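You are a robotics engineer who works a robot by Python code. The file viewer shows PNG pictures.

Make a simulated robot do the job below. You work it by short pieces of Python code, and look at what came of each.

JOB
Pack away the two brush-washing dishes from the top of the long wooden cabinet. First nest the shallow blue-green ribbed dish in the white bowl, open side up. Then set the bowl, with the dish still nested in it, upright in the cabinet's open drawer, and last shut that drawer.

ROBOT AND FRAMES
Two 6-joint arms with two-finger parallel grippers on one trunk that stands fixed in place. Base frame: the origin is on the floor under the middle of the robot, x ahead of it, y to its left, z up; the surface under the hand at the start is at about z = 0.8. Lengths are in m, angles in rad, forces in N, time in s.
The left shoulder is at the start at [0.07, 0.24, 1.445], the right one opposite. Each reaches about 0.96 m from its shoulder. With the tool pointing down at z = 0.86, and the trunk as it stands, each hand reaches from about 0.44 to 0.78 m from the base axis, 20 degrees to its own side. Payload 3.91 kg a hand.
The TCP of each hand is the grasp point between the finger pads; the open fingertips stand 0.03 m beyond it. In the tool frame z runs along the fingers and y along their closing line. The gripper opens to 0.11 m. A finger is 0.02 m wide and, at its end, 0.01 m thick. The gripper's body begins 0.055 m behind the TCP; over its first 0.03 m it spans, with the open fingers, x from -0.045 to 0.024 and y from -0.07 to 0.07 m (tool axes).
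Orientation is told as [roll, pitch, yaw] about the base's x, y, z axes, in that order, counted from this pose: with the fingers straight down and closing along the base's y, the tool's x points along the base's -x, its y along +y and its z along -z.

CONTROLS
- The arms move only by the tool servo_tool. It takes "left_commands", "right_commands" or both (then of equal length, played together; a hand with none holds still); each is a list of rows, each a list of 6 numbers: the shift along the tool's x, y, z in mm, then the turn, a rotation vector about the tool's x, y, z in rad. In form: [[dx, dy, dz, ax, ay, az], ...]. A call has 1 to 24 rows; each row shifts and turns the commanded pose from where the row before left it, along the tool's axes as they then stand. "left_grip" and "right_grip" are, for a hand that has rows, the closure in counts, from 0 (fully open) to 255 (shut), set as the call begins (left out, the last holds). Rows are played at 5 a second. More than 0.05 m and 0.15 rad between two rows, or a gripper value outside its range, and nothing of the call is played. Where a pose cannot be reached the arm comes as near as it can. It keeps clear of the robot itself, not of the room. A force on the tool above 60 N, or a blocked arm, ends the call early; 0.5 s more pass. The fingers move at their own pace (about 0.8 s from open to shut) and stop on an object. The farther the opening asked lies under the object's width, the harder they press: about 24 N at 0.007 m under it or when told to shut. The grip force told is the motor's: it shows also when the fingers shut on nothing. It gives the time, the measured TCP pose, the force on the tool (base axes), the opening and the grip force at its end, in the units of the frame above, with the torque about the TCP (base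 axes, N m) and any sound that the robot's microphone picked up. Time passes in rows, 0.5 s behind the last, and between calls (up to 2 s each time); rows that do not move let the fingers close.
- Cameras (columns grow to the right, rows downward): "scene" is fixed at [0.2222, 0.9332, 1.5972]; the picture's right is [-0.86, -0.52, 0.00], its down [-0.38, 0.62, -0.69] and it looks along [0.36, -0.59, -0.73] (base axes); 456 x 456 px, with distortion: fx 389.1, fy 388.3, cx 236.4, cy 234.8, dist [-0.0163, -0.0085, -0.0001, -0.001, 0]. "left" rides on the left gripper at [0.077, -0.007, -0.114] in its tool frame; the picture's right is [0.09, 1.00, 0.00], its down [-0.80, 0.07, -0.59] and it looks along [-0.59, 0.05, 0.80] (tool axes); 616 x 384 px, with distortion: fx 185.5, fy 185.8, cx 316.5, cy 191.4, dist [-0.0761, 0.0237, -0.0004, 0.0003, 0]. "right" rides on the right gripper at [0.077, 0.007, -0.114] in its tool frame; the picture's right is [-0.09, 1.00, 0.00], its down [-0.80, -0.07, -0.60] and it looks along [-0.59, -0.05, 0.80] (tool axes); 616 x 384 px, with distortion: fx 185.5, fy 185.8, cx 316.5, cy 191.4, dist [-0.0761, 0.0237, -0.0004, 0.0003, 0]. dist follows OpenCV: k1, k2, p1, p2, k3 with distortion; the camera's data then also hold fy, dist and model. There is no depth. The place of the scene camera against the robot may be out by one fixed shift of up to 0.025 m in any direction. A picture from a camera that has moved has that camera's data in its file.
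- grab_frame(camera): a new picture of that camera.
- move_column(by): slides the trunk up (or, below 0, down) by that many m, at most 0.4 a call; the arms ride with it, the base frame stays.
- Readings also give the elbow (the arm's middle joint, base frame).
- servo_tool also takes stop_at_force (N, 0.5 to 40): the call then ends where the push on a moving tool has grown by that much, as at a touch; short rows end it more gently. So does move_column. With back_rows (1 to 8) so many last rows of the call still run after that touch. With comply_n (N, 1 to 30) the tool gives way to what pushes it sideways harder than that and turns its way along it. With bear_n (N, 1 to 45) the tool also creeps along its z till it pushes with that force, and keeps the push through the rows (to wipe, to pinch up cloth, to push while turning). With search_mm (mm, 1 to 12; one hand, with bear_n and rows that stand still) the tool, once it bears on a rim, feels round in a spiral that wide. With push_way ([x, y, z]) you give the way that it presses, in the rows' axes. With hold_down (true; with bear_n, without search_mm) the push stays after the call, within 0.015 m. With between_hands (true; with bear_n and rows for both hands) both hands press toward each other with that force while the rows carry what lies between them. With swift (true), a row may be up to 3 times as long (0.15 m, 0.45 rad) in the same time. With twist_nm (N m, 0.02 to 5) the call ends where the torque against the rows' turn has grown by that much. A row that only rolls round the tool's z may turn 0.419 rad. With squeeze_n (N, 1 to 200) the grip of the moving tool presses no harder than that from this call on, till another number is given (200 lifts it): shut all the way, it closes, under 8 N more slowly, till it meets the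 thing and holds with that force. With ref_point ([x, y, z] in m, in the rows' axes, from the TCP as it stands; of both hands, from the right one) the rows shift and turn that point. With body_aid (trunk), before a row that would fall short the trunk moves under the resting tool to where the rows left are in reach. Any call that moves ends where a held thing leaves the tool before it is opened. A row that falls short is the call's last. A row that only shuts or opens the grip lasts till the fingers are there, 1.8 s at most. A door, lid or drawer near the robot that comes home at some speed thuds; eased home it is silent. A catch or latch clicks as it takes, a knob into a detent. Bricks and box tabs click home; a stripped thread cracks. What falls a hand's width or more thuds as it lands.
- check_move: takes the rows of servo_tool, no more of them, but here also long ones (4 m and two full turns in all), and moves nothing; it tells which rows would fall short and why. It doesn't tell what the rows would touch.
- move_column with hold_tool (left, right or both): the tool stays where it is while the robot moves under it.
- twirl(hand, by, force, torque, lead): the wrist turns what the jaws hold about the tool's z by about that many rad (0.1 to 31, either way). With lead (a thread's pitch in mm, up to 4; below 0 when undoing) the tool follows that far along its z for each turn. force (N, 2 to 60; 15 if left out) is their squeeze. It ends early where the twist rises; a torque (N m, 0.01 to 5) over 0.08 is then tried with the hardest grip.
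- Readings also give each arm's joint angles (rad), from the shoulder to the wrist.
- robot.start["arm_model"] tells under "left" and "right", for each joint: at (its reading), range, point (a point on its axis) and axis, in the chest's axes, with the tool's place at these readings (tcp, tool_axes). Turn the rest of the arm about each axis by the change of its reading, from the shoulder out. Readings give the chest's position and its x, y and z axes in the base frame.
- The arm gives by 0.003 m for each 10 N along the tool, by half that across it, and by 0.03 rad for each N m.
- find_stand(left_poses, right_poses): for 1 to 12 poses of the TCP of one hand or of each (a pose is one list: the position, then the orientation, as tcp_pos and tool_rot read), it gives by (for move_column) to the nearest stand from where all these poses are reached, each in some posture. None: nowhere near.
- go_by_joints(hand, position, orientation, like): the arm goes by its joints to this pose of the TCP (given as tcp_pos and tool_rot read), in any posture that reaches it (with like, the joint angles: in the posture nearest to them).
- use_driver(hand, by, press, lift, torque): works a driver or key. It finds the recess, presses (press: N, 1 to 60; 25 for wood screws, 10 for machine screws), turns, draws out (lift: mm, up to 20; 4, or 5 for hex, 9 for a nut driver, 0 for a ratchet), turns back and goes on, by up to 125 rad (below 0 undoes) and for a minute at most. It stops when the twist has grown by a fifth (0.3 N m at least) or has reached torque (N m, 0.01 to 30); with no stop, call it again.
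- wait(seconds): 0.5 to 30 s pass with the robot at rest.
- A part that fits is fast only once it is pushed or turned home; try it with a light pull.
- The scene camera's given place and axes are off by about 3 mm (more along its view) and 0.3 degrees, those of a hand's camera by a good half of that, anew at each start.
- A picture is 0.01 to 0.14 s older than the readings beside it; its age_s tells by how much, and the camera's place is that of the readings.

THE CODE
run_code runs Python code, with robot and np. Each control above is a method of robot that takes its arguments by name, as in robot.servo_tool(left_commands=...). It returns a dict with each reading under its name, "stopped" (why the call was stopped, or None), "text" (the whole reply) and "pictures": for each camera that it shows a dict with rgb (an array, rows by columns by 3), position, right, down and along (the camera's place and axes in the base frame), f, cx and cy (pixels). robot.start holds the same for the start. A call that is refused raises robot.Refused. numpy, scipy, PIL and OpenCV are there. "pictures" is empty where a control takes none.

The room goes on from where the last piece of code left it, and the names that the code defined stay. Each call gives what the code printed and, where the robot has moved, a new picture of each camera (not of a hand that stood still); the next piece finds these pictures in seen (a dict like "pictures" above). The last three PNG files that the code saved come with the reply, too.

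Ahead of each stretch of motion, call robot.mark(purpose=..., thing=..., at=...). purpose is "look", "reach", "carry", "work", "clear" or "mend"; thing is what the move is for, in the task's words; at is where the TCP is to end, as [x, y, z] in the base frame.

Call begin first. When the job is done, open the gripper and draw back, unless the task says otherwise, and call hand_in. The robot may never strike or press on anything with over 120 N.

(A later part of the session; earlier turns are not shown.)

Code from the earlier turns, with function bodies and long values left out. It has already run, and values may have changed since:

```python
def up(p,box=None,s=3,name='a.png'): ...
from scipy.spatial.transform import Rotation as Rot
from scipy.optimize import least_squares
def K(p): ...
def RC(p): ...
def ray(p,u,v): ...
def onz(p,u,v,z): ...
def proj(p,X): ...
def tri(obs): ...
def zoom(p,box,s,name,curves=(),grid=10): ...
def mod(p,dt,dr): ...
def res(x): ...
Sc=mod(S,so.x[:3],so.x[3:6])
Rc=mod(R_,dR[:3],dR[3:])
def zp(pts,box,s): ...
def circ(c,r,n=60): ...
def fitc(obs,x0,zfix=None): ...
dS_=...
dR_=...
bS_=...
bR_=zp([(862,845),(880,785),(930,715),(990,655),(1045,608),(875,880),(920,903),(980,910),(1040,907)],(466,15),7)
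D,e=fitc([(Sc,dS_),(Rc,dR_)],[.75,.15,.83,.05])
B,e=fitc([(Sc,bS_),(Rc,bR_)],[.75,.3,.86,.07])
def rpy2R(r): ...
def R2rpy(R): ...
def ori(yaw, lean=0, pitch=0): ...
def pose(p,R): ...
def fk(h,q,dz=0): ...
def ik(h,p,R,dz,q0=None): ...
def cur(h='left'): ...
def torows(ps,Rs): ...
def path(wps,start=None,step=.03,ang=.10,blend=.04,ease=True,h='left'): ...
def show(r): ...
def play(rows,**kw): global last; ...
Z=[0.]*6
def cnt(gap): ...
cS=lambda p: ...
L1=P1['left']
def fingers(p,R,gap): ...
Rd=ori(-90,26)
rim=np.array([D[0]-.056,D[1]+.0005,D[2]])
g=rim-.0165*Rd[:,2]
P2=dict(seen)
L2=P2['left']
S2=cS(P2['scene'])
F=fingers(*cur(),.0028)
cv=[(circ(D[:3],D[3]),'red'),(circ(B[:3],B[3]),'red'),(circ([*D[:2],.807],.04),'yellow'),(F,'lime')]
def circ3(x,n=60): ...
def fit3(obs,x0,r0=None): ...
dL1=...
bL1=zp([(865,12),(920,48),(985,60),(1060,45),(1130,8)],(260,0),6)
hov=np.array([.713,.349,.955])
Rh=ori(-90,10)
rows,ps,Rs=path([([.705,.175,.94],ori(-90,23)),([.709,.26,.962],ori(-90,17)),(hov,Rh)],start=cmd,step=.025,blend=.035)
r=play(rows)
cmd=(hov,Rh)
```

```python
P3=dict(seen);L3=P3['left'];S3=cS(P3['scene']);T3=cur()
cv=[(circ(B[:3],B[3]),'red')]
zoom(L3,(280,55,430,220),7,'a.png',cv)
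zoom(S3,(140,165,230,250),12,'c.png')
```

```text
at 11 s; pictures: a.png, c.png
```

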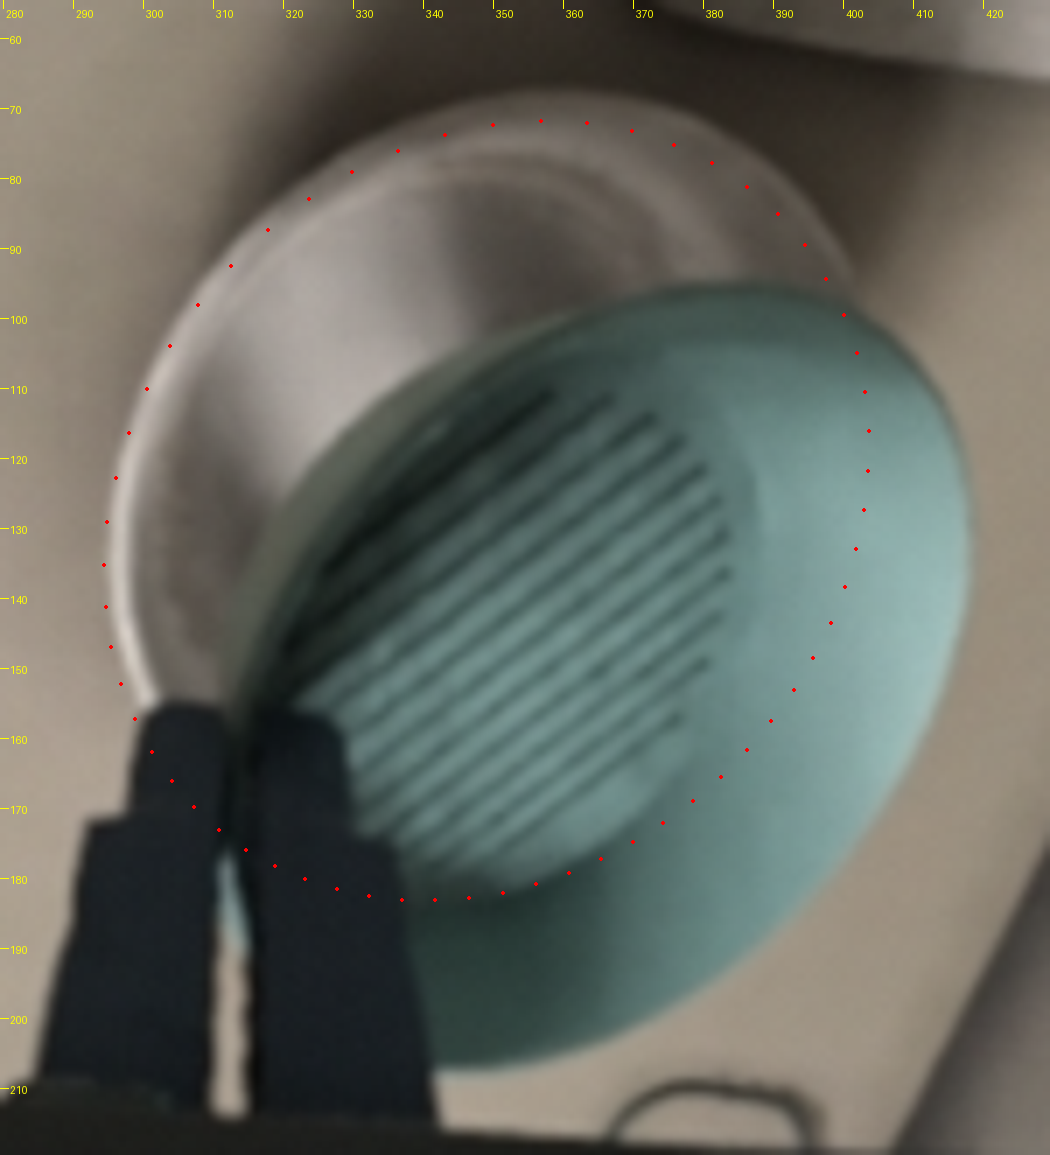

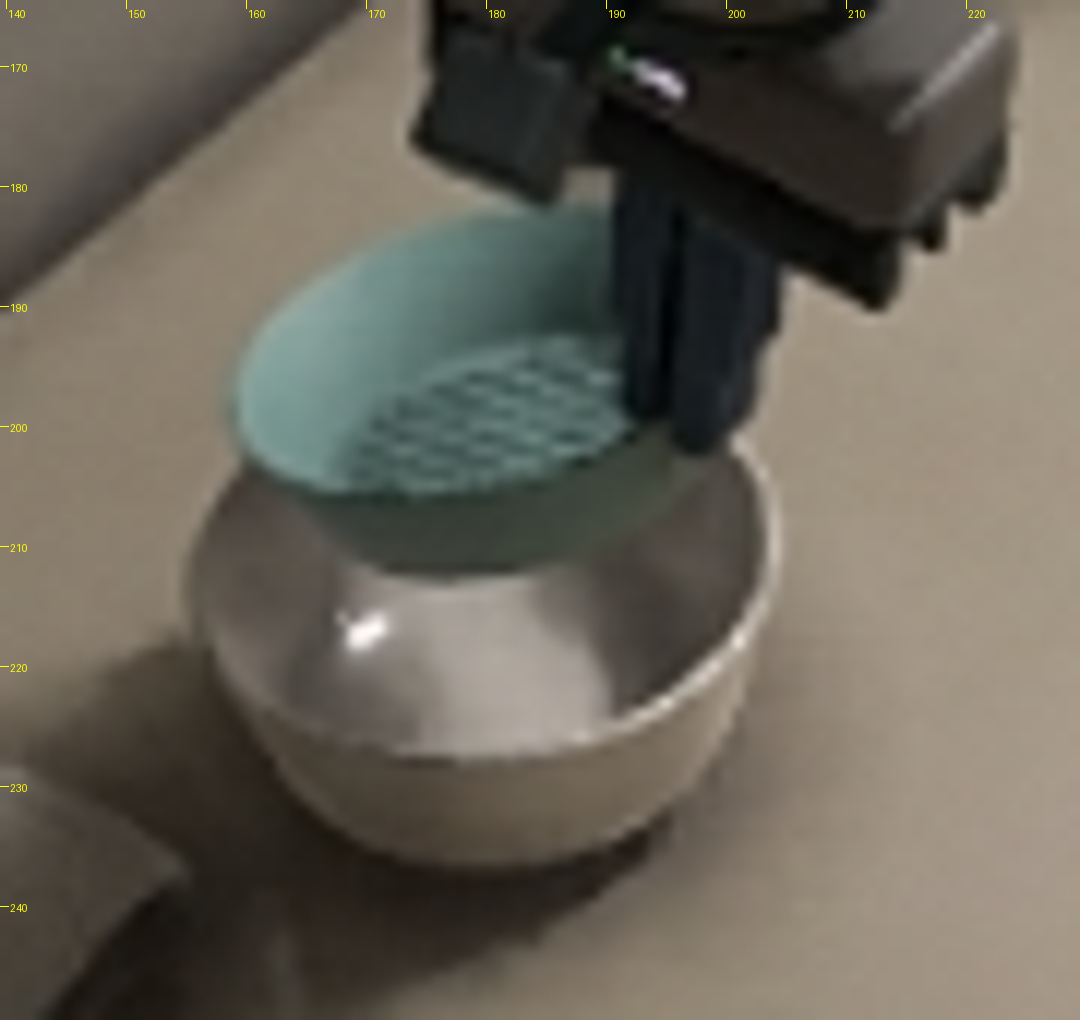

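```python
bL3=zp([(138,705),(118,635),(110,550),(117,470),(138,390),(180,305),(240,225),(320,158),(420,110),(550,88),(660,103),(750,150),(815,215),(848,268)],(280,55),7)
print('bowl L1+L3',fitc([(L1,bL1),(L3,bL3)],B))
print('bowl all',fitc([(Sc,bS_),(L1,bL1),(L3,bL3)],B))
for z in(.858,.861,.864): print(z,fitc([(L1,bL1),(L3,bL3)],B,z))
dL3=zp([(620,298),(680,285),(750,280),(830,297),(900,345),(950,420),(972,520),(962,630),(925,740),(860,850),(770,950),(660,1025),(560,1062),(460,1072),(220,880),(228,930)],(280,55),7)
dS3=zp([(232,405),(250,340),(310,275),(390,230),(470,208),(590,203),(250,455),(310,490),(400,502),(500,490),(600,460)],(140,165),12)
for r0 in (None,.056,.057):
    X,e=fit3([(L3,dL3,1),(S3,dS3,.5)],np.array([.77,.35,.925,.057,0,.2]),r0);print('dish',X,e, 'in tool',(T3[1].T@(X[:3]-T3[0])).round(4))
for z in(.83,.833,.836): print('dish L1 only',fitc([(L1,dL1)],D,z))
# outer profile from the scene silhouette
Bs,_=fitc([(Sc,bS_)],B,.862);print(Bs)
sil=zp([(225,690),(262,745),(300,795),(360,842),(430,866),(500,870),(570,858),(640,825),(700,775),(740,705),(755,650)],(140,165),12)
for z in np.arange(.80,.865,.005):
    print(round(z,3),np.array([np.linalg.norm(onz(S3,u,v,z)[:2]-Bs[:2]) for u,v in sil]).round(3))
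```

```text
bowl L1+L3 (array([0.7727, 0.3533, 0.8612, 0.068 ]), np.float64(0.0007))
bowl all (array([0.7703, 0.3523, 0.8656, 0.0674]), np.float64(0.0032))
0.858 (array([0.7734, 0.3535, 0.858 , 0.0681]), np.float64(0.0016))
0.861 (array([0.7727, 0.3533, 0.861 , 0.068 ]), np.float64(0.0007))
0.864 (array([0.7721, 0.3531, 0.864 , 0.068 ]), np.float64(0.001))
dish [ 0.7638  0.3522  0.9302  0.0545 -0.0095  0.1577] 0.0011 in tool [0.004  0.0482 0.0329]
dish [0.7654 0.3505 0.928  0.0558 0.0015 0.1686] 0.0014 in tool [0.0023 0.0494 0.0354]
dish [0.7664 0.3494 0.9266 0.0567 0.0086 0.1756] 0.0017 in tool [0.0012 0.0502 0.0369]
dish L1 only (array([0.77  , 0.1688, 0.83  , 0.0588]), np.float64(0.0016))
dish L1 only (array([0.7677, 0.1701, 0.833 , 0.0577]), np.float64(0.0016))
dish L1 only (array([0.7653, 0.1714, 0.836 , 0.0567]), np.float64(0.0016))
[0.772  0.3485 0.862  0.0674]
0.8 [0.073 0.06  0.052 0.046 0.043 0.041 0.041 0.042 0.046 0.054 0.064]
0.805 [0.071 0.059 0.052 0.049 0.047 0.046 0.046 0.046 0.048 0.054 0.062]
0.81 [0.069 0.058 0.053 0.052 0.051 0.051 0.05  0.05  0.051 0.054 0.06 ]
0.815 [0.067 0.058 0.055 0.055 0.055 0.055 0.055 0.054 0.053 0.055 0.059]
0.82 [0.065 0.058 0.057 0.058 0.06  0.06  0.06  0.058 0.056 0.056 0.059]
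0.825 [0.064 0.059 0.059 0.062 0.064 0.065 0.064 0.062 0.06  0.057 0.059]
0.83 [0.064 0.06  0.062 0.066 0.069 0.07  0.069 0.067 0.063 0.059 0.059]
0.835 [0.063 0.061 0.064 0.07  0.073 0.074 0.074 0.071 0.067 0.062 0.06 ]
0.84 [0.064 0.063 0.068 0.074 0.078 0.079 0.079 0.075 0.071 0.064 0.061]
0.845 [0.064 0.065 0.071 0.078 0.082 0.084 0.083 0.08  0.075 0.067 0.063]
0.85 [0.065 0.068 0.074 0.082 0.087 0.089 0.088 0.084 0.079 0.07  0.065]
0.855 [0.067 0.071 0.078 0.087 0.091 0.093 0.093 0.089 0.083 0.073 0.067]
0.86 [0.069 0.074 0.082 0.091 0.096 0.098 0.098 0.094 0.087 0.077 0.07 ]
at 11 s; pictures: none, as the robot has not moved
```

```python
Rr=ori(-90,12)
tgt=np.array([.7215,.350,.876])
robot.mark(purpose='carry',thing='shallow blue-green ribbed dish',at=[float(v) for v in tgt])
off=np.array([.0015,.0005,.0005])
w=np.array([.7215,.350,.903])+off
rows,ps,Rs=path([(w,Rr)],start=cmd,step=.018)
r=play(rows);cmd=(w,Rr)
```

```text
{'stopped': None, 'time_s': 12.2, 'left_tcp_pos': [0.7218, 0.347, 0.9049], 'left_tool_rot': [0.212, -0.006, -1.573], 'left_force': [-0.6, -0.4, 0.5], 'left_wrist_torque': [0.02, 0.04, 0.0], 'left_finger_gap': 0.0027, 'left_grip_force': 24.2, 'left_joint angles': [0.621, 0.169, 0.0, 0.904, 0.168, -1.321, -1.682], 'left_elbow': [0.3216, 0.3078, 1.1293], "left joints allow a turn about the tool's z of": [1.222, -4.538], 'chest position': [0.0054, 0.0009, 1.4438]}
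["left joints allow a turn about the tool's z of: [1.222, -4.538]"]
at 12 s; pictures: scene, left
```

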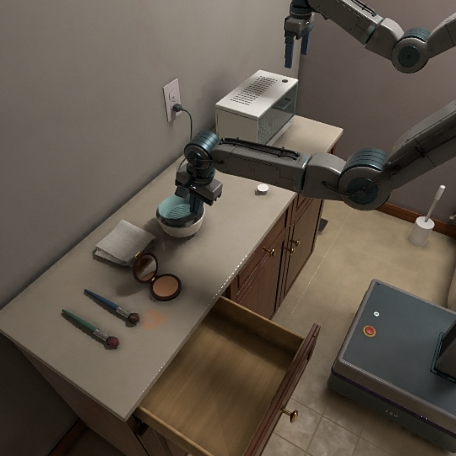

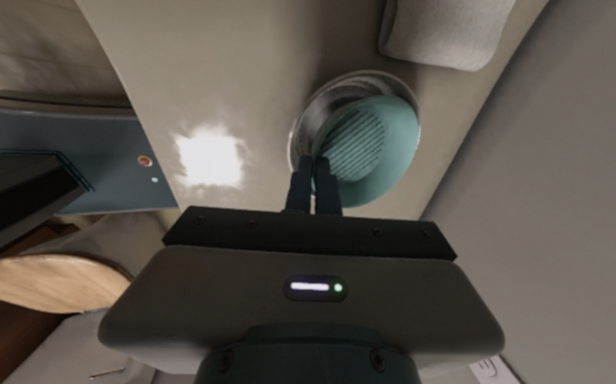

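```python
P4=dict(seen);L4=P4['left'];S4=cS(P4['scene']);T4=cur()
B2=np.array([0.7727,0.3533,0.8612,0.068])
cv=[(circ(B2[:3],B2[3]),'red')]
zoom(L4,(275,55,435,220),7,'a.png',cv)
zoom(S4,(140,165,230,250),12,'c.png')
```

```text
at 12 s; pictures: a.png, c.png
```

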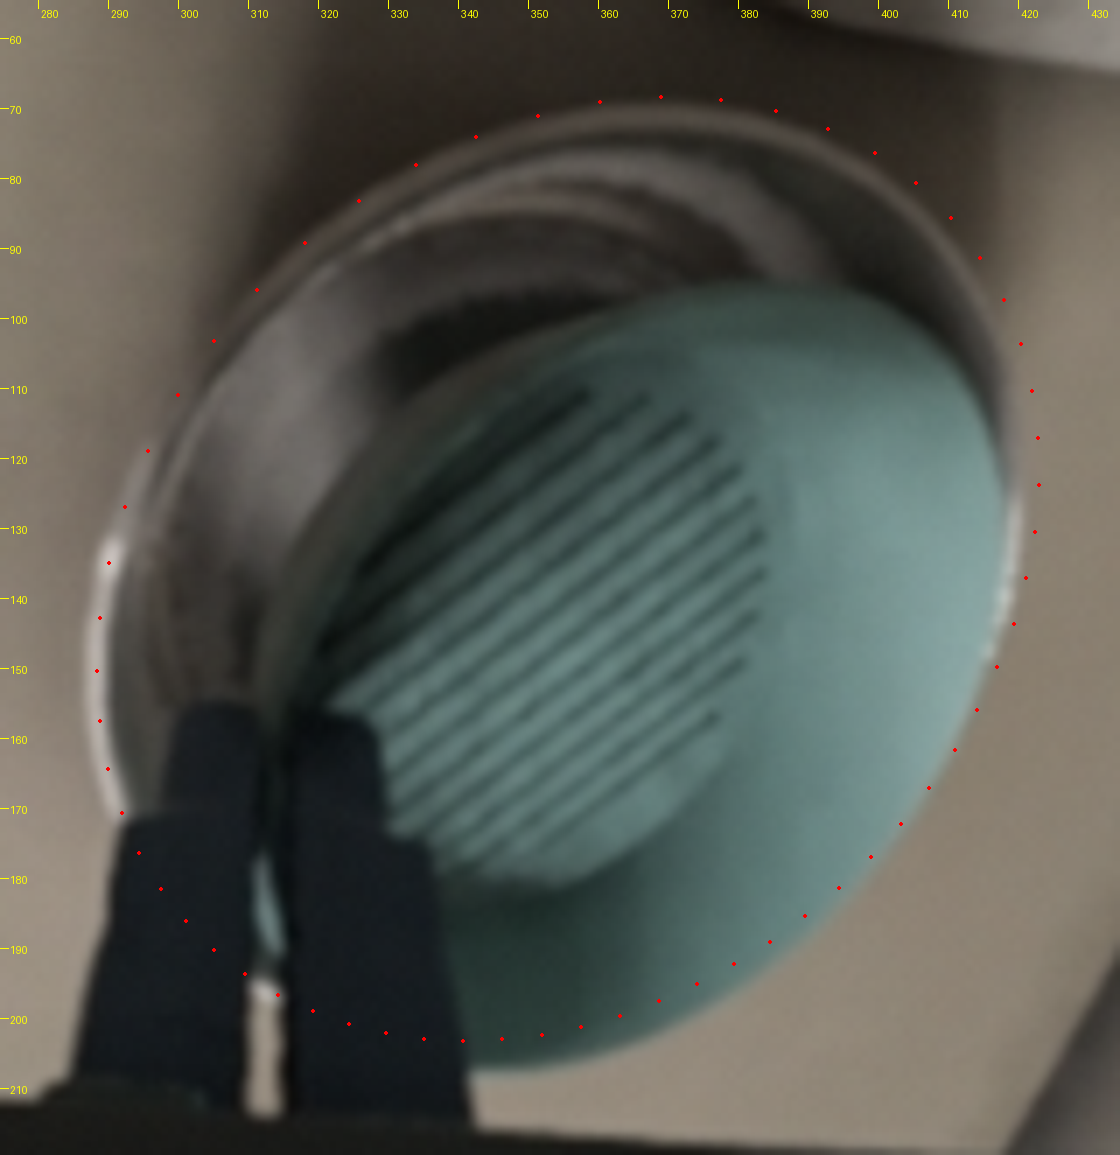

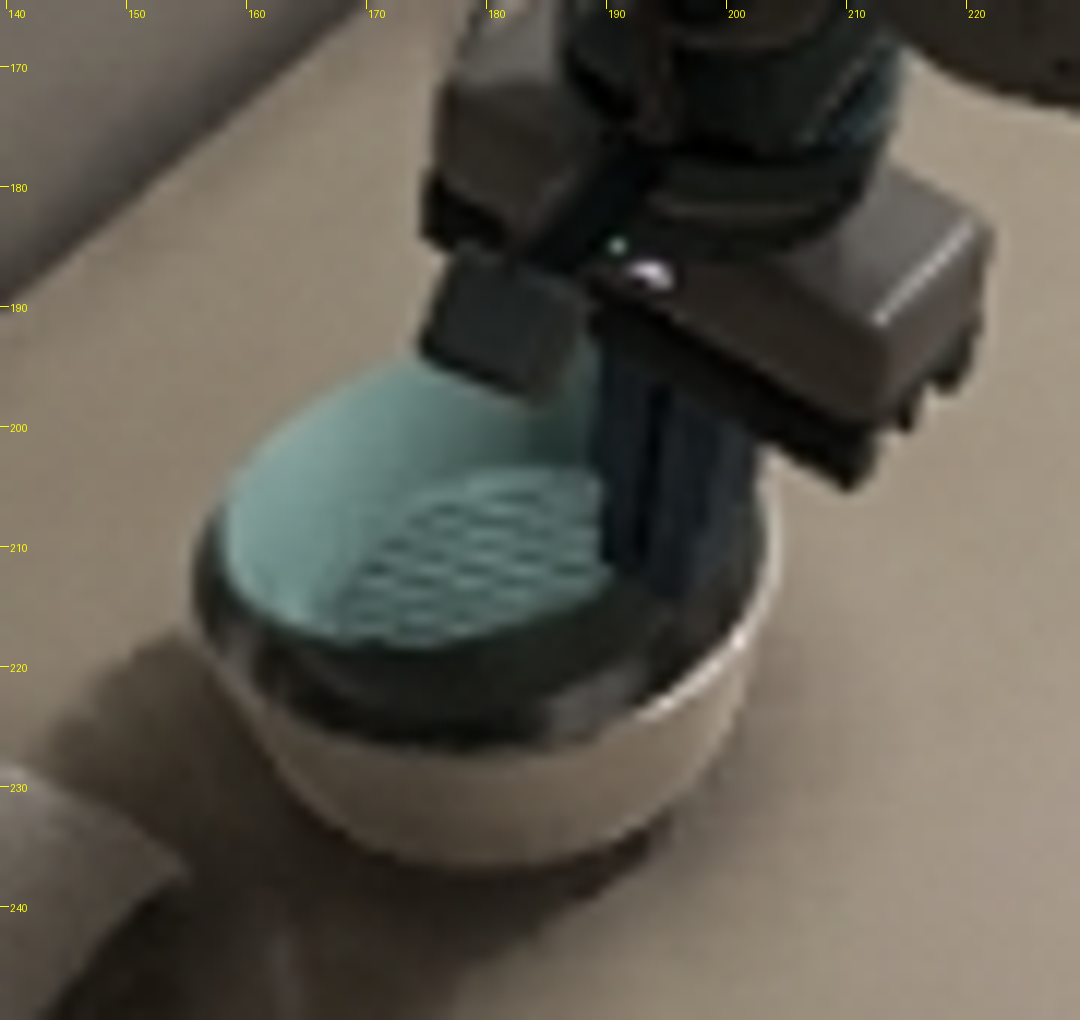

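```python
def shift(d,n,R=None):
    R=cur()[1] if R is None else R
    return [[float(x) for x in np.r_[1000*R.T@np.array(d)/n,0,0,0]] for _ in range(n)]
r=play(shift([-.001,.002,-.030],8),stop_at_force=2.5)
```

```text
{'stopped': "stopped in row 5 (left hand): the force on the tool changed by as much as was asked; the commanded pose now lies on the row's line, as far along as the tool got", 'time_s': 13.7, 'left_tcp_pos': [0.7219, 0.3492, 0.8948], 'left_tool_rot': [0.21, -0.006, -1.573], 'left_force': [0.3, -0.3, -0.2], 'left_wrist_torque': [0.0, -0.01, 0.01], 'left_finger_gap': 0.0027, 'left_grip_force': 23.7, 'left_joint angles': [0.625, 0.168, 0.0, 0.869, 0.168, -1.29, -1.686], 'left_elbow': [0.3218, 0.3086, 1.128], "left joints allow a turn about the tool's z of": [1.222, -4.538], 'chest position': [0.0063, 0.001, 1.4438]}
["left joints allow a turn about the tool's z of: [1.222, -4.538]", "stopped in row 5 (left hand): the force on the tool changed by as much as was asked; the commanded pose now lies on the row's line, as far along as the tool got"]
at 14 s; pictures: scene, left
```

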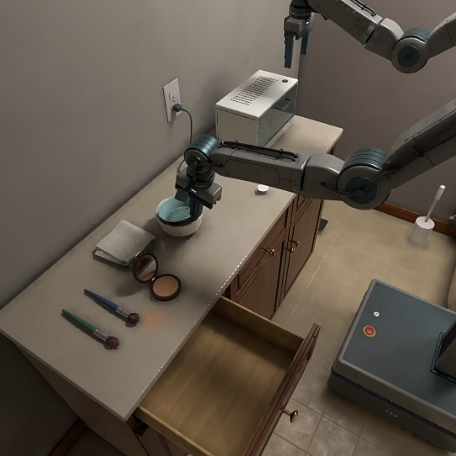

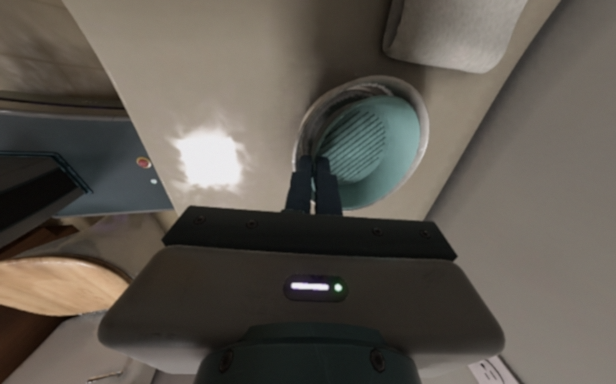

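```python
P5=dict(seen);L5=P5['left'];S5=cS(P5['scene']);T5=cur()
cv=[(circ(B2[:3],B2[3]),'red')]
zoom(L5,(275,55,440,225),7,'a.png',cv)
zoom(S5,(140,165,230,250),12,'c.png',[(circ(Bs[:3],Bs[3]),'red')])
```

```text
at 14 s; pictures: a.png, c.png
```

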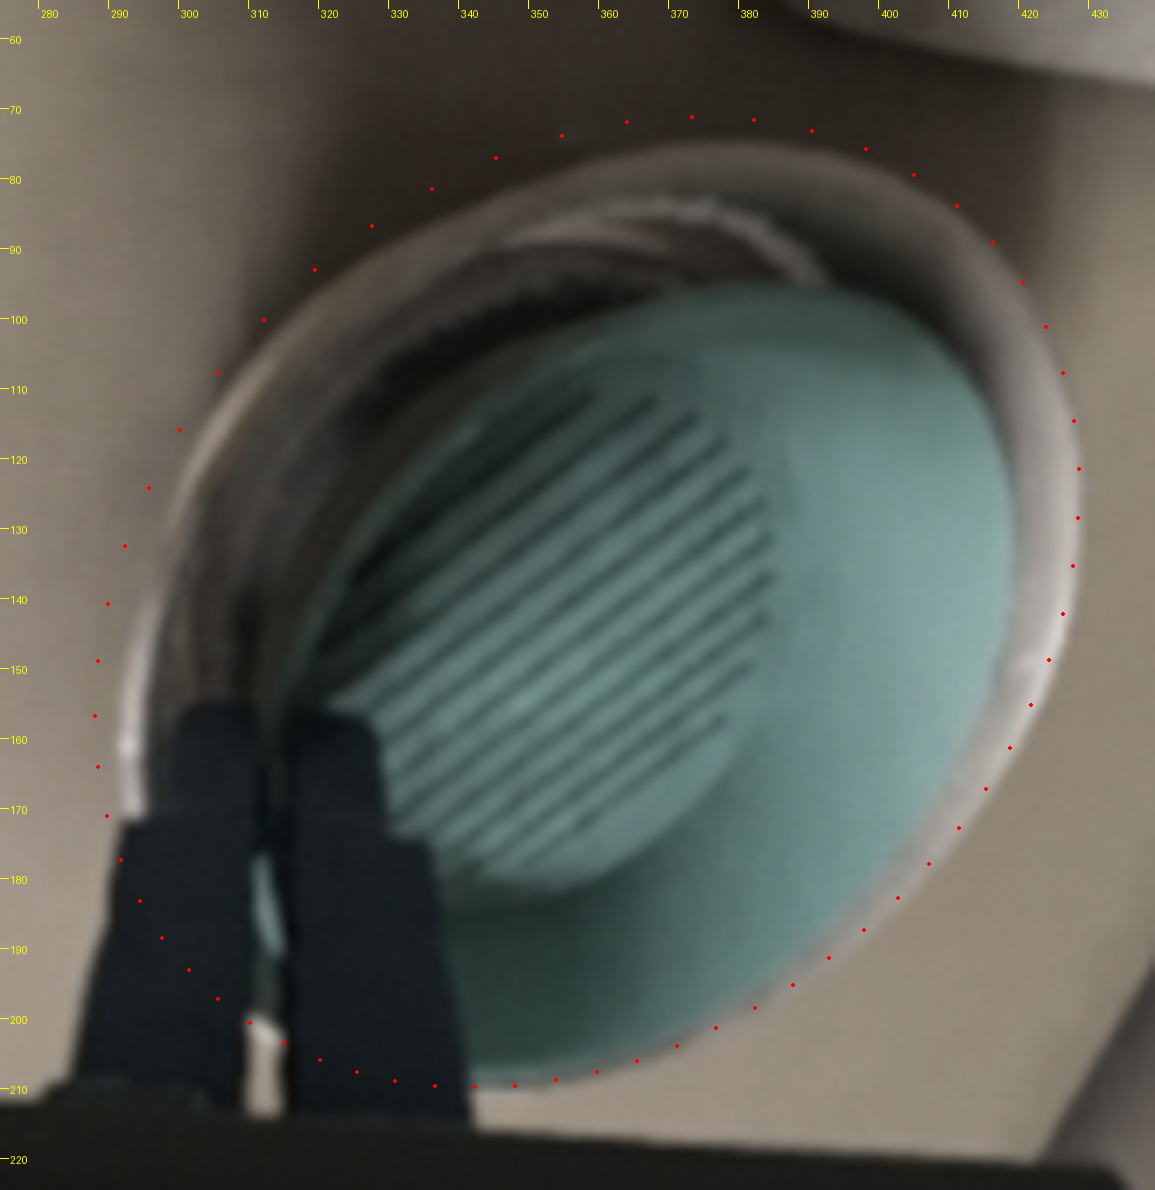

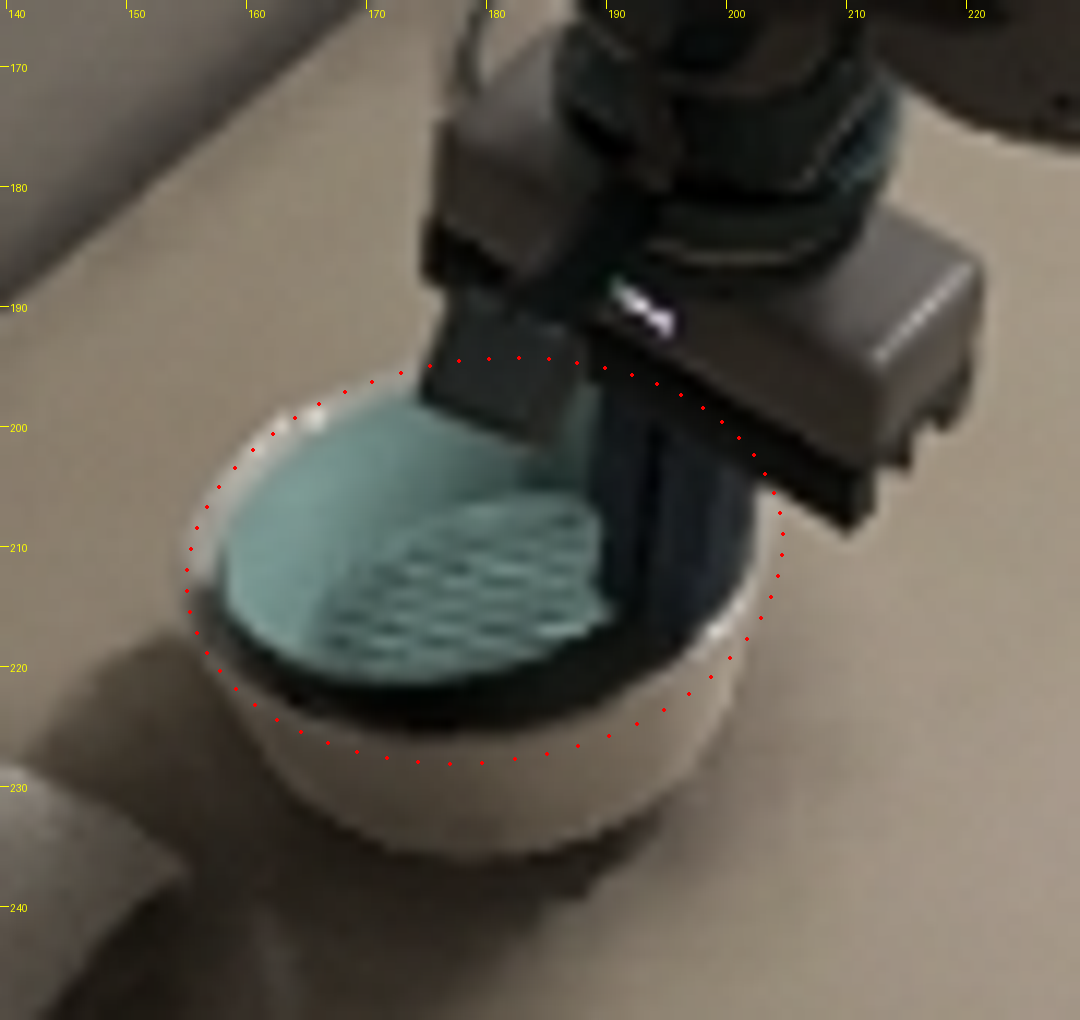

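```python
bL5=zp([(122,815),(118,740),(127,660),(145,585),(175,490),(225,400),(300,305),(400,240),(520,183),(640,150),(740,141),(850,157),(950,205),(1020,285),(1065,390),(1081,500),(1068,620),(1025,730),(955,850),(870,940),(780,1005),(680,1055),(580,1085),(490,1092),(270,1040)],(275,55),7)
bS5=zp([(180,560),(200,495),(255,432),(320,395),(400,365),(775,530),(762,590),(720,640),(650,690),(560,727),(450,742),(340,730),(250,690),(200,630)],(140,165),12)
bL4=zp([(108,818),(90,745),(85,670),(100,555),(140,455),(215,345),(310,245),(420,172),(540,122),(660,103),(780,118),(880,165),(955,240),(1005,340),(1022,450),(1018,560),(997,655),(268,1003)],(275,55),7)
x0=np.array([.772,.35,.861,.068,0,0])
print('before',fit3([(L4,bL4,1),(Sc,bS_,.5)],x0))
print('now',fit3([(L5,bL5,1),(S5,bS5,.5)],x0))
print('before L',fit3([(L4,bL4,1)],x0,.0675),'now L',fit3([(L5,bL5,1)],x0,.0675))
dS5=zp([(222,570),(240,505),(290,450),(350,415),(410,397),(250,635),(320,678),(400,690),(500,675),(580,645)],(140,165),12)
for r0 in (None,.056,.057):
    X,e=fit3([(L5,dL3,1),(S5,dS5,.5)],np.array([.77,.35,.865,.057,0,.2]),r0);print('dish',X,e, 'in tool',(T5[1].T@(X[:3]-T5[0])).round(4))
zoom(S5,(140,165,230,250),12,'c.png')
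print(r['text'])
```

```text
before (array([ 0.7684,  0.3543,  0.8675,  0.0658, -0.0206, -0.004 ]), np.float64(0.0011))
now (array([0.7701, 0.3551, 0.8695, 0.0643, 0.012 , 0.0038]), np.float64(0.002))
before L (array([0.7705, 0.353 , 0.8634, 0.0675, 0.0065, 0.0191]), np.float64(0.0008)) now L (array([ 0.7746,  0.3521,  0.8617,  0.0675, -0.0106,  0.0058]), np.float64(0.0012))
dish [ 0.7744  0.3529  0.8714  0.0545 -0.0109  0.1333] 0.0012 in tool [0.004  0.0465 0.0338]
dish [ 7.761e-01  3.512e-01  8.691e-01  5.580e-02 -8.000e-04  1.437e-01] 0.0012 in tool [0.0023 0.0477 0.0364]
dish [0.7772 0.35   0.8676 0.0567 0.0055 0.1502] 0.0015 in tool [0.0011 0.0484 0.0381]
time_s: 13.7
left_tcp_pos: [0.7219, 0.3492, 0.8948]
left_tool_rot: [0.21, -0.006, -1.573]
left_force: [0.3, -0.3, -0.2]
left_wrist_torque: [0.0, -0.01, 0.01]
left_finger_gap: 0.0027
left_grip_force: 23.7
left_joint angles: [0.625, 0.168, 0.0, 0.869, 0.168, -1.29, -1.686]
left_elbow: [0.3218, 0.3086, 1.128]
right_tcp_pos: [0.7239, -0.2398, 1.1023]
right_tool_rot: [-0.001, 0.002, -0.002]
right_force: [-0.1, 0.6, -0.2]
right_wrist_torque: [0.01, 0.01, -0.01]
right_finger_gap: 0.1101
right_grip_force: 0.0
right_joint angles: [0.806, 0.0, 0.0, 1.159, -0.002, -1.963, 0.0]
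right_elbow: [0.38, -0.2402, 1.1777]
left joints allow a turn about the tool's z of: [1.222, -4.538]
trunk travel left (down, up): [-0.94, 0.0]
chest position: [0.0063, 0.001, 1.4438]
chest axes: [[1.0, 0.0, -0.0043], [0.0, 1.0, -0.0005], [0.0043, 0.0005, 1.0]]
stopped in row 5 (left hand): the force on the tool changed by as much as was asked; the commanded pose now lies on the row's line, as far along as the tool got
at 14 s; pictures: c.png
```

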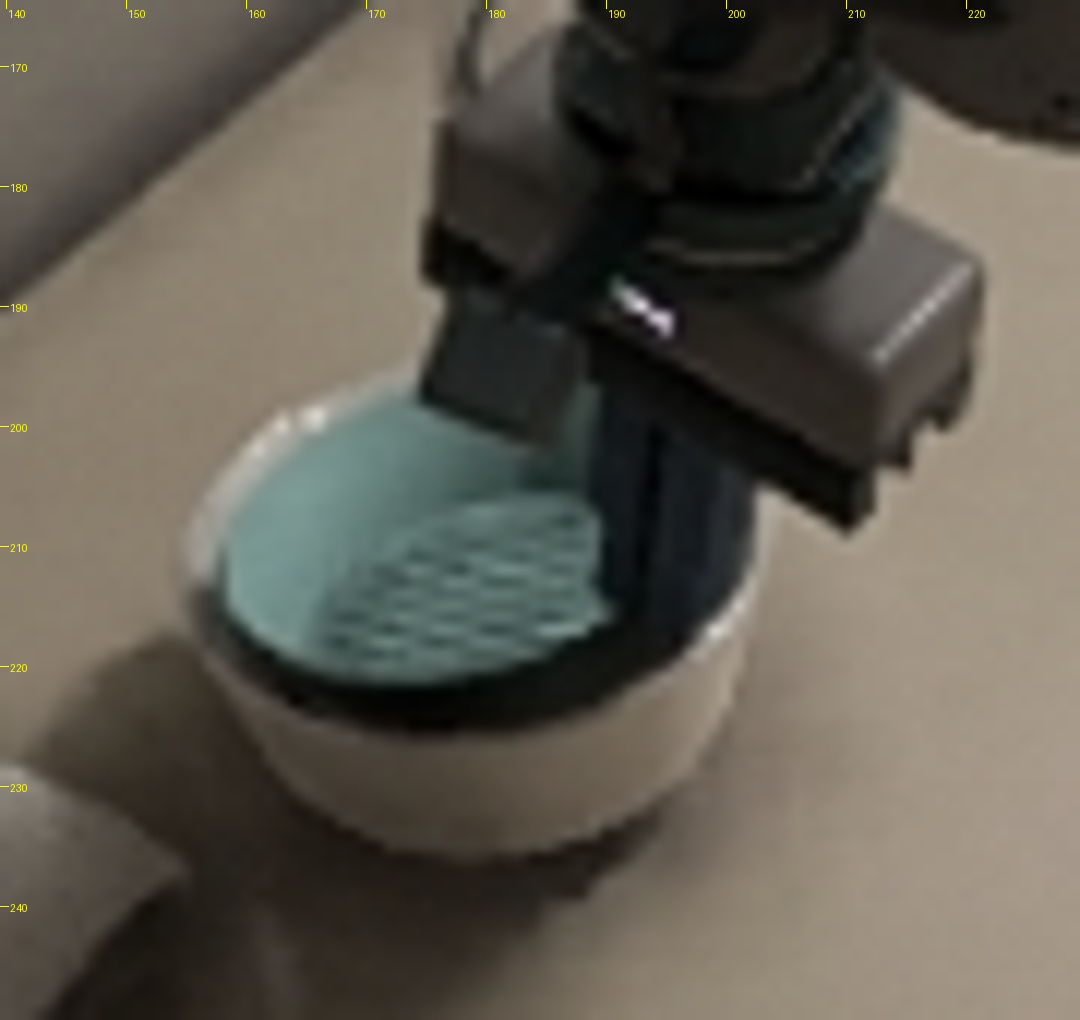

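```python
r=play(shift([-.0045,.002,-.001],2)+shift([-.0005,0,-.014],5),stop_at_force=2.5)
```

```text
{'stopped': "stopped in row 3 (left hand): the force on the tool changed by as much as was asked; the commanded pose now lies on the row's line, as far along as the tool got", 'time_s': 14.8, 'left_tcp_pos': [0.7187, 0.35, 0.8944], 'left_tool_rot': [0.21, -0.006, -1.573], 'left_force': [0.6, 0.0, 1.0], 'left_wrist_torque': [0.02, 0.03, -0.02], 'left_finger_gap': 0.0027, 'left_grip_force': 24.1, 'left_joint angles': [0.613, 0.173, 0.0, 0.888, 0.173, -1.299, -1.688], 'left_elbow': [0.3187, 0.3107, 1.1284], "left joints allow a turn about the tool's z of": [1.222, -4.712], 'chest position': [0.0059, 0.0009, 1.4438]}
["left joints allow a turn about the tool's z of: [1.222, -4.712]", "stopped in row 3 (left hand): the force on the tool changed by as much as was asked; the commanded pose now lies on the row's line, as far along as the tool got"]
at 15 s; pictures: scene, left
```

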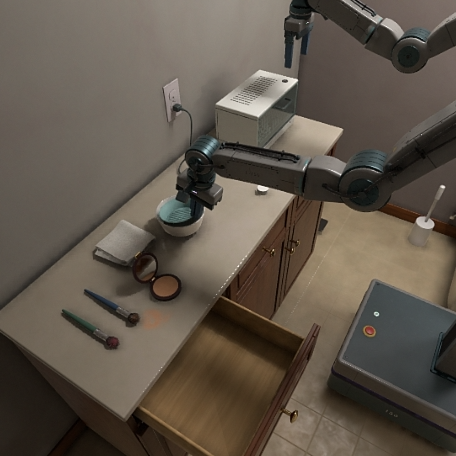

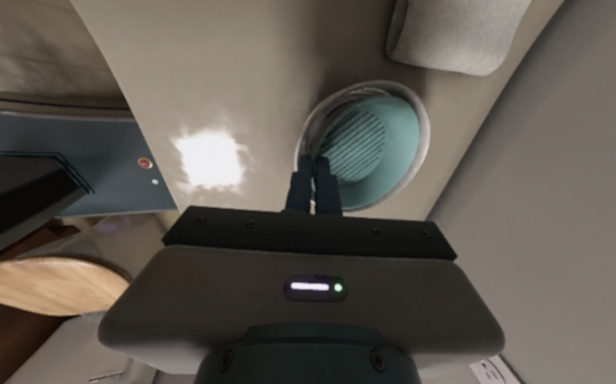

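```python
P6=dict(seen);L6=P6['left'];S6=cS(P6['scene']);T6=cur()
cv=[(circ(B2[:3],B2[3]),'red')]
zoom(L6,(275,55,440,225),7,'a.png',cv)
zoom(S6,(140,165,230,250),12,'c.png',[(circ(Bs[:3],Bs[3]),'red')])
```

```text
at 15 s; pictures: a.png, c.png
```

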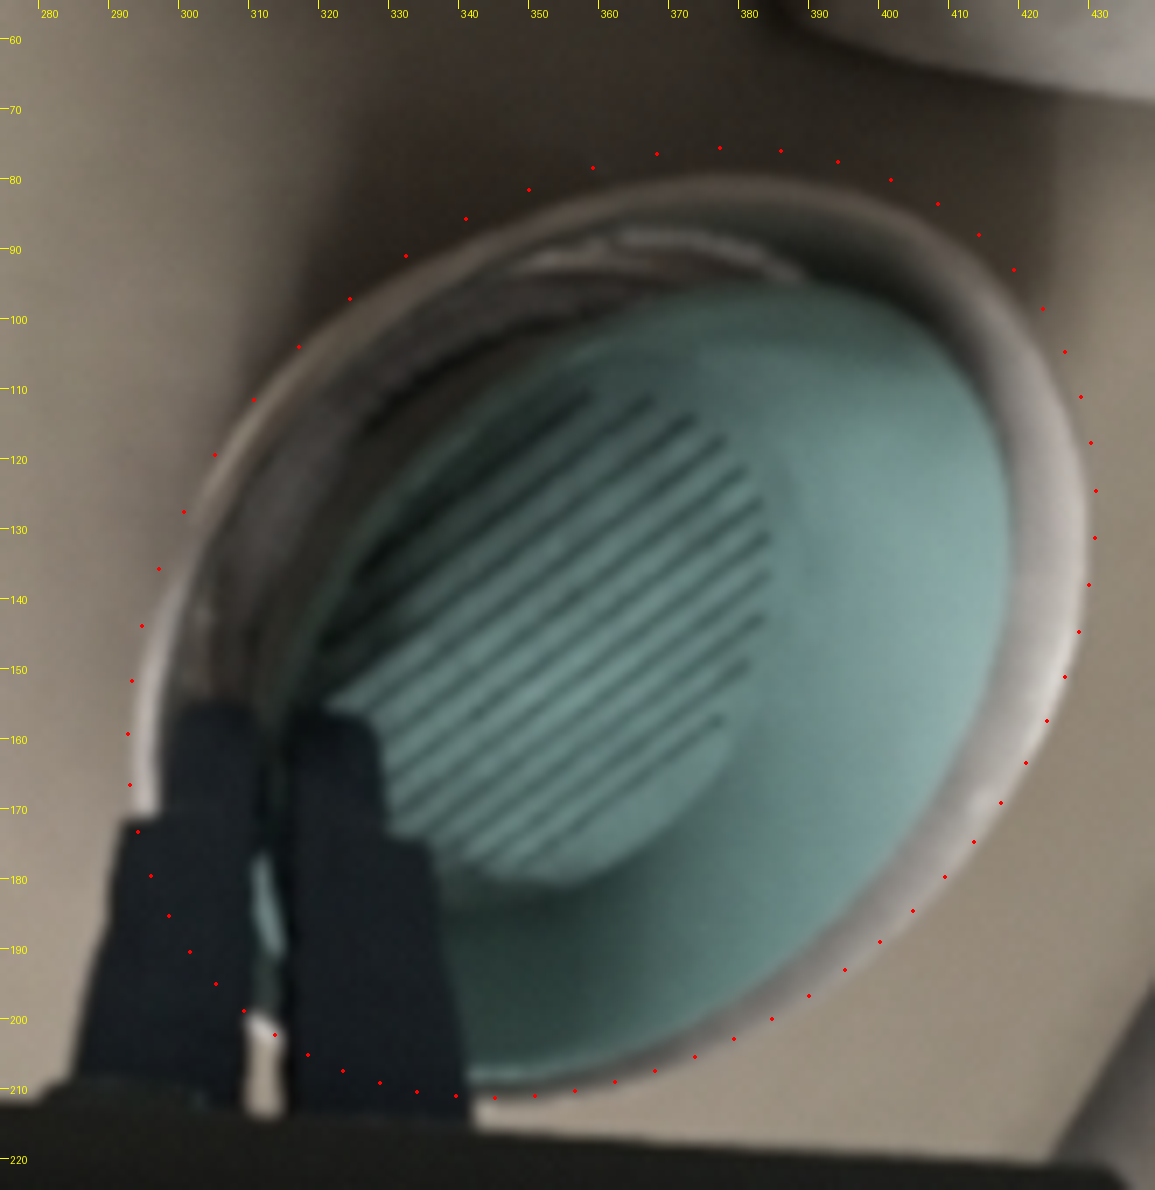

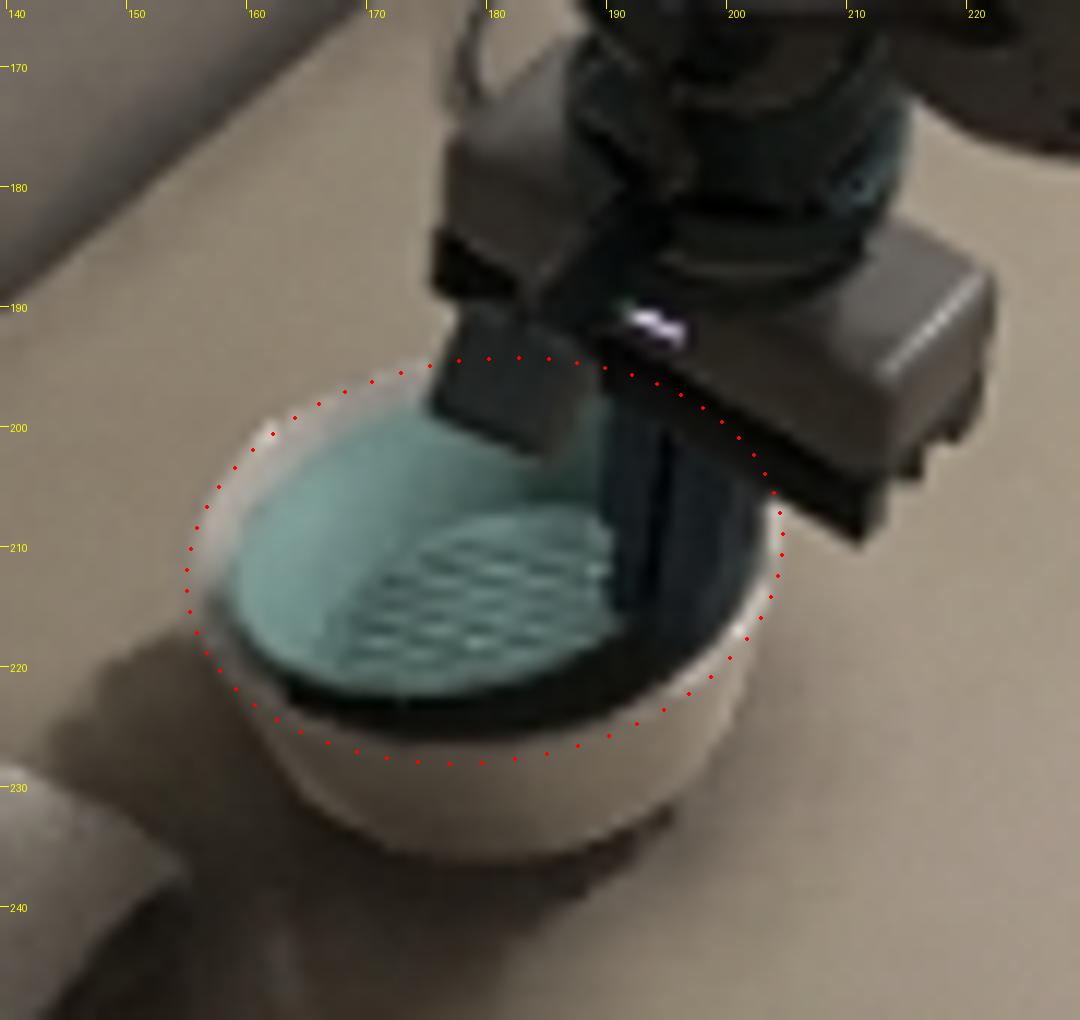

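```python
p,R=cur()
robot.mark(purpose='clear',thing='shallow blue-green ribbed dish',at=[float(v) for v in p+[-.002,0,.003]])
r=play(shift([-.002,0,.003],2)+[Z,Z],left_grip=cnt(.02))
```

```text
{'stopped': None, 'time_s': 15.7, 'left_tcp_pos': [0.7154, 0.352, 0.8979], 'left_tool_rot': [0.21, -0.006, -1.573], 'left_force': [0.2, 0.5, -0.1], 'left_mean force': [-0.11, 0.33, -0.35], 'left_wrist_torque': [0.04, 0.01, 0.0], 'left_finger_gap': 0.0197, 'left_grip_force': 0.1, 'left_joint angles': [0.604, 0.175, 0.0, 0.913, 0.176, -1.314, -1.684], 'left_elbow': [0.3152, 0.3099, 1.1226], "left joints allow a turn about the tool's z of": [1.222, -4.538], 'chest position': [0.0056, 0.0008, 1.4438]}
["left joints allow a turn about the tool's z of: [1.222, -4.538]"]
at 16 s; pictures: scene, left
```

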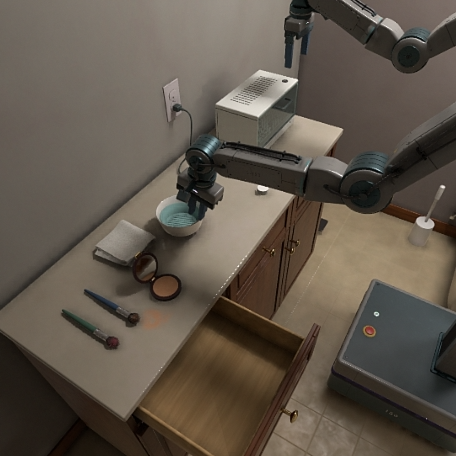

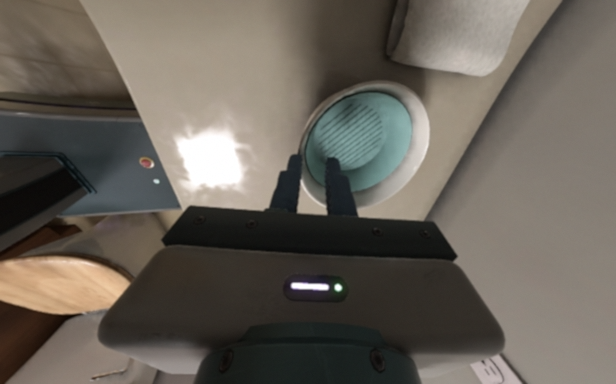

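```python
P7=dict(seen);L7=P7['left'];S7=cS(P7['scene']);T7=cur()
cv=[(circ(B2[:3],B2[3]),'red'),(fingers(*T7,.0197),'lime')]
zoom(L7,(275,55,440,225),7,'a.png',cv)
zoom(S7,(140,165,230,250),12,'c.png',[(circ(Bs[:3],Bs[3]),'red')])
```

```text
at 16 s; pictures: a.png, c.png
```

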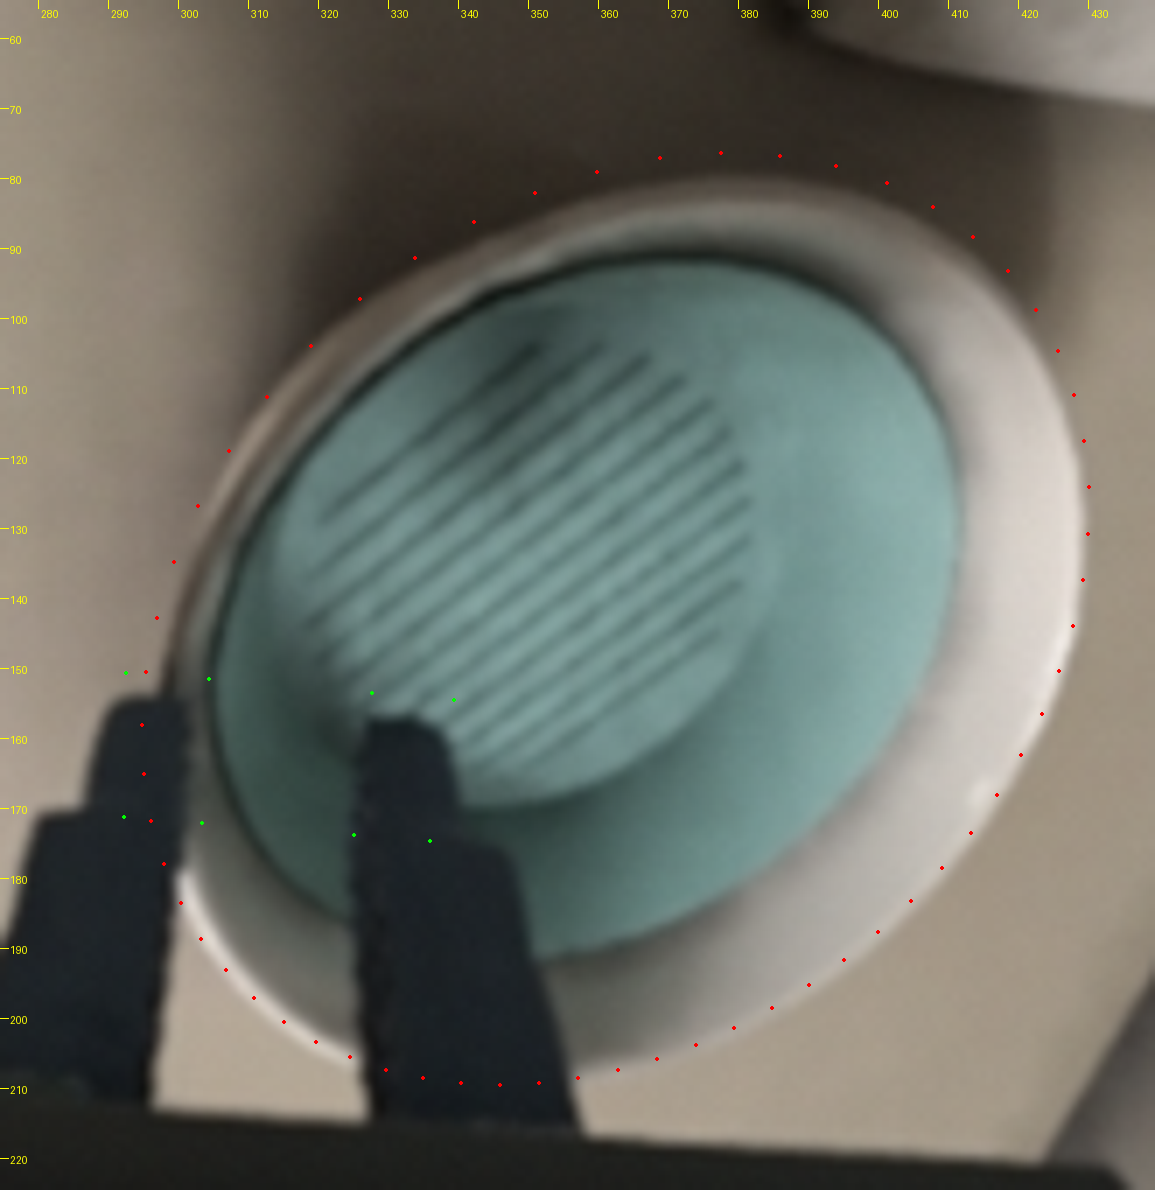

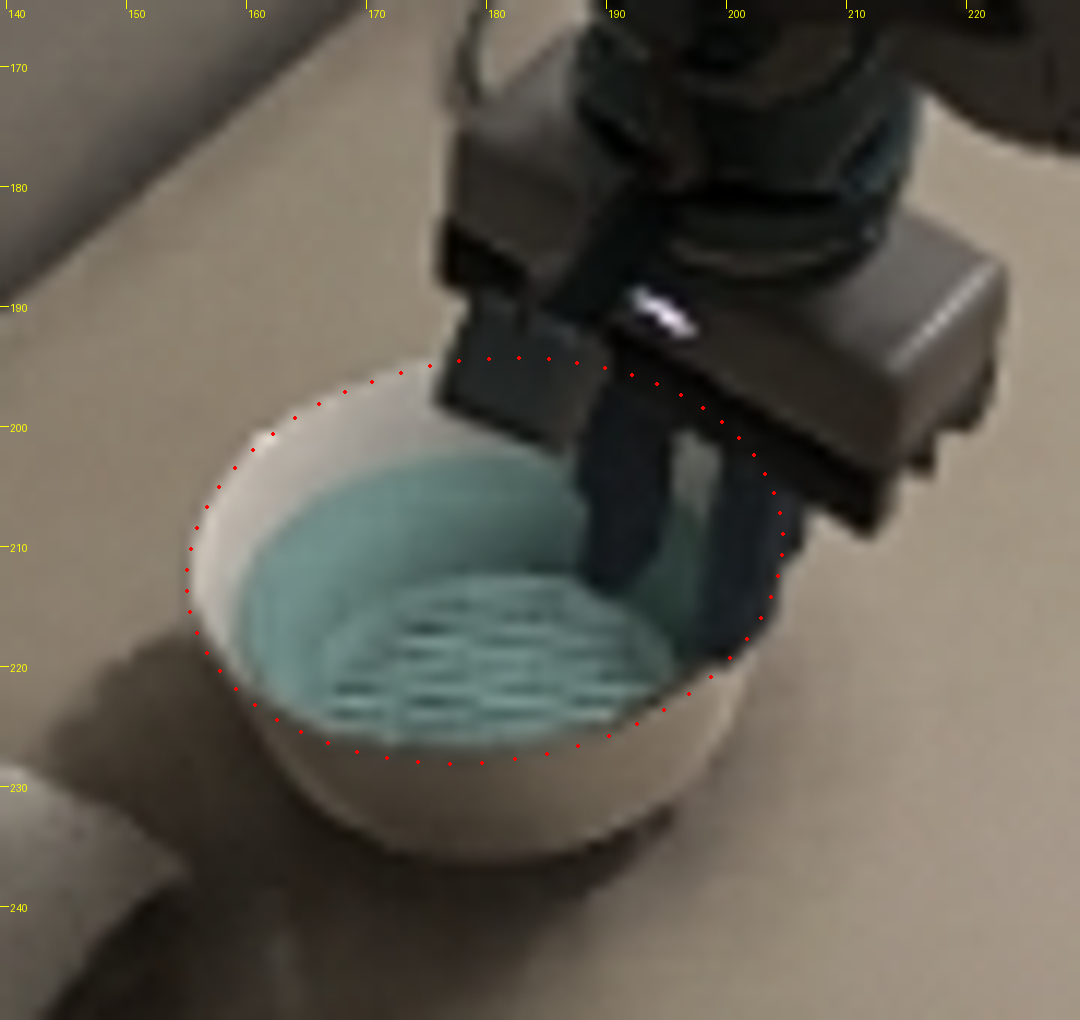

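```python
bL7=zp([(160,680),(180,580),(225,470),(290,380),(380,300),(480,238),(600,192),(740,172),(860,192),(960,245),(1030,325),(1072,430),(1086,530),(1068,650),(1020,765),(940,875),(830,980),(700,1048),(590,1077),(350,1068),(270,1025),(210,960),(180,900)],(275,55),7)
dL7=zp([(215,700),(228,610),(275,505),(350,410),(450,330),(560,280),(680,262),(790,275),(875,325),(935,405),(962,510),(948,620),(900,735),(820,835),(720,905),(620,945),(545,962),(345,925),(275,865),(230,785)],(275,55),7)
dS7=zp([(238,620),(250,565),(295,510),(360,472),(440,454),(520,455),(250,670),(680,515)],(140,165),12)
print('bowl',fit3([(L7,bL7,1)],x0,.0675),fitc([(L7,bL7)],B2,.862))
for r0 in(.0555,.057,None):
    print('dish',fit3([(L7,dL7,1),(S7,dS7,.5)],np.array([.772,.35,.84,.056,0,0]),r0))
print(fit3([(L7,dL7,1)],np.array([.772,.35,.84,.056,0,0]),.0565))
```

```text
bowl (array([ 0.7725,  0.352 ,  0.8622,  0.0675,  0.0025, -0.0011]), np.float64(0.0013)) (array([0.7726, 0.352 , 0.862 , 0.0675]), np.float64(0.0014))
dish (array([ 0.7718,  0.3538,  0.8495,  0.0554,  0.074 , -0.0259]), np.float64(0.0006))
dish (array([ 0.7739,  0.3518,  0.8455,  0.0568,  0.0756, -0.028 ]), np.float64(0.0012))
dish (array([ 0.7704,  0.3552,  0.8524,  0.0544,  0.0724, -0.0244]), np.float64(0.0007))
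(array([ 0.7736,  0.3524,  0.8464,  0.0565,  0.0724, -0.0239]), np.float64(0.0007))
at 16 s; pictures: none, as the robot has not moved
```

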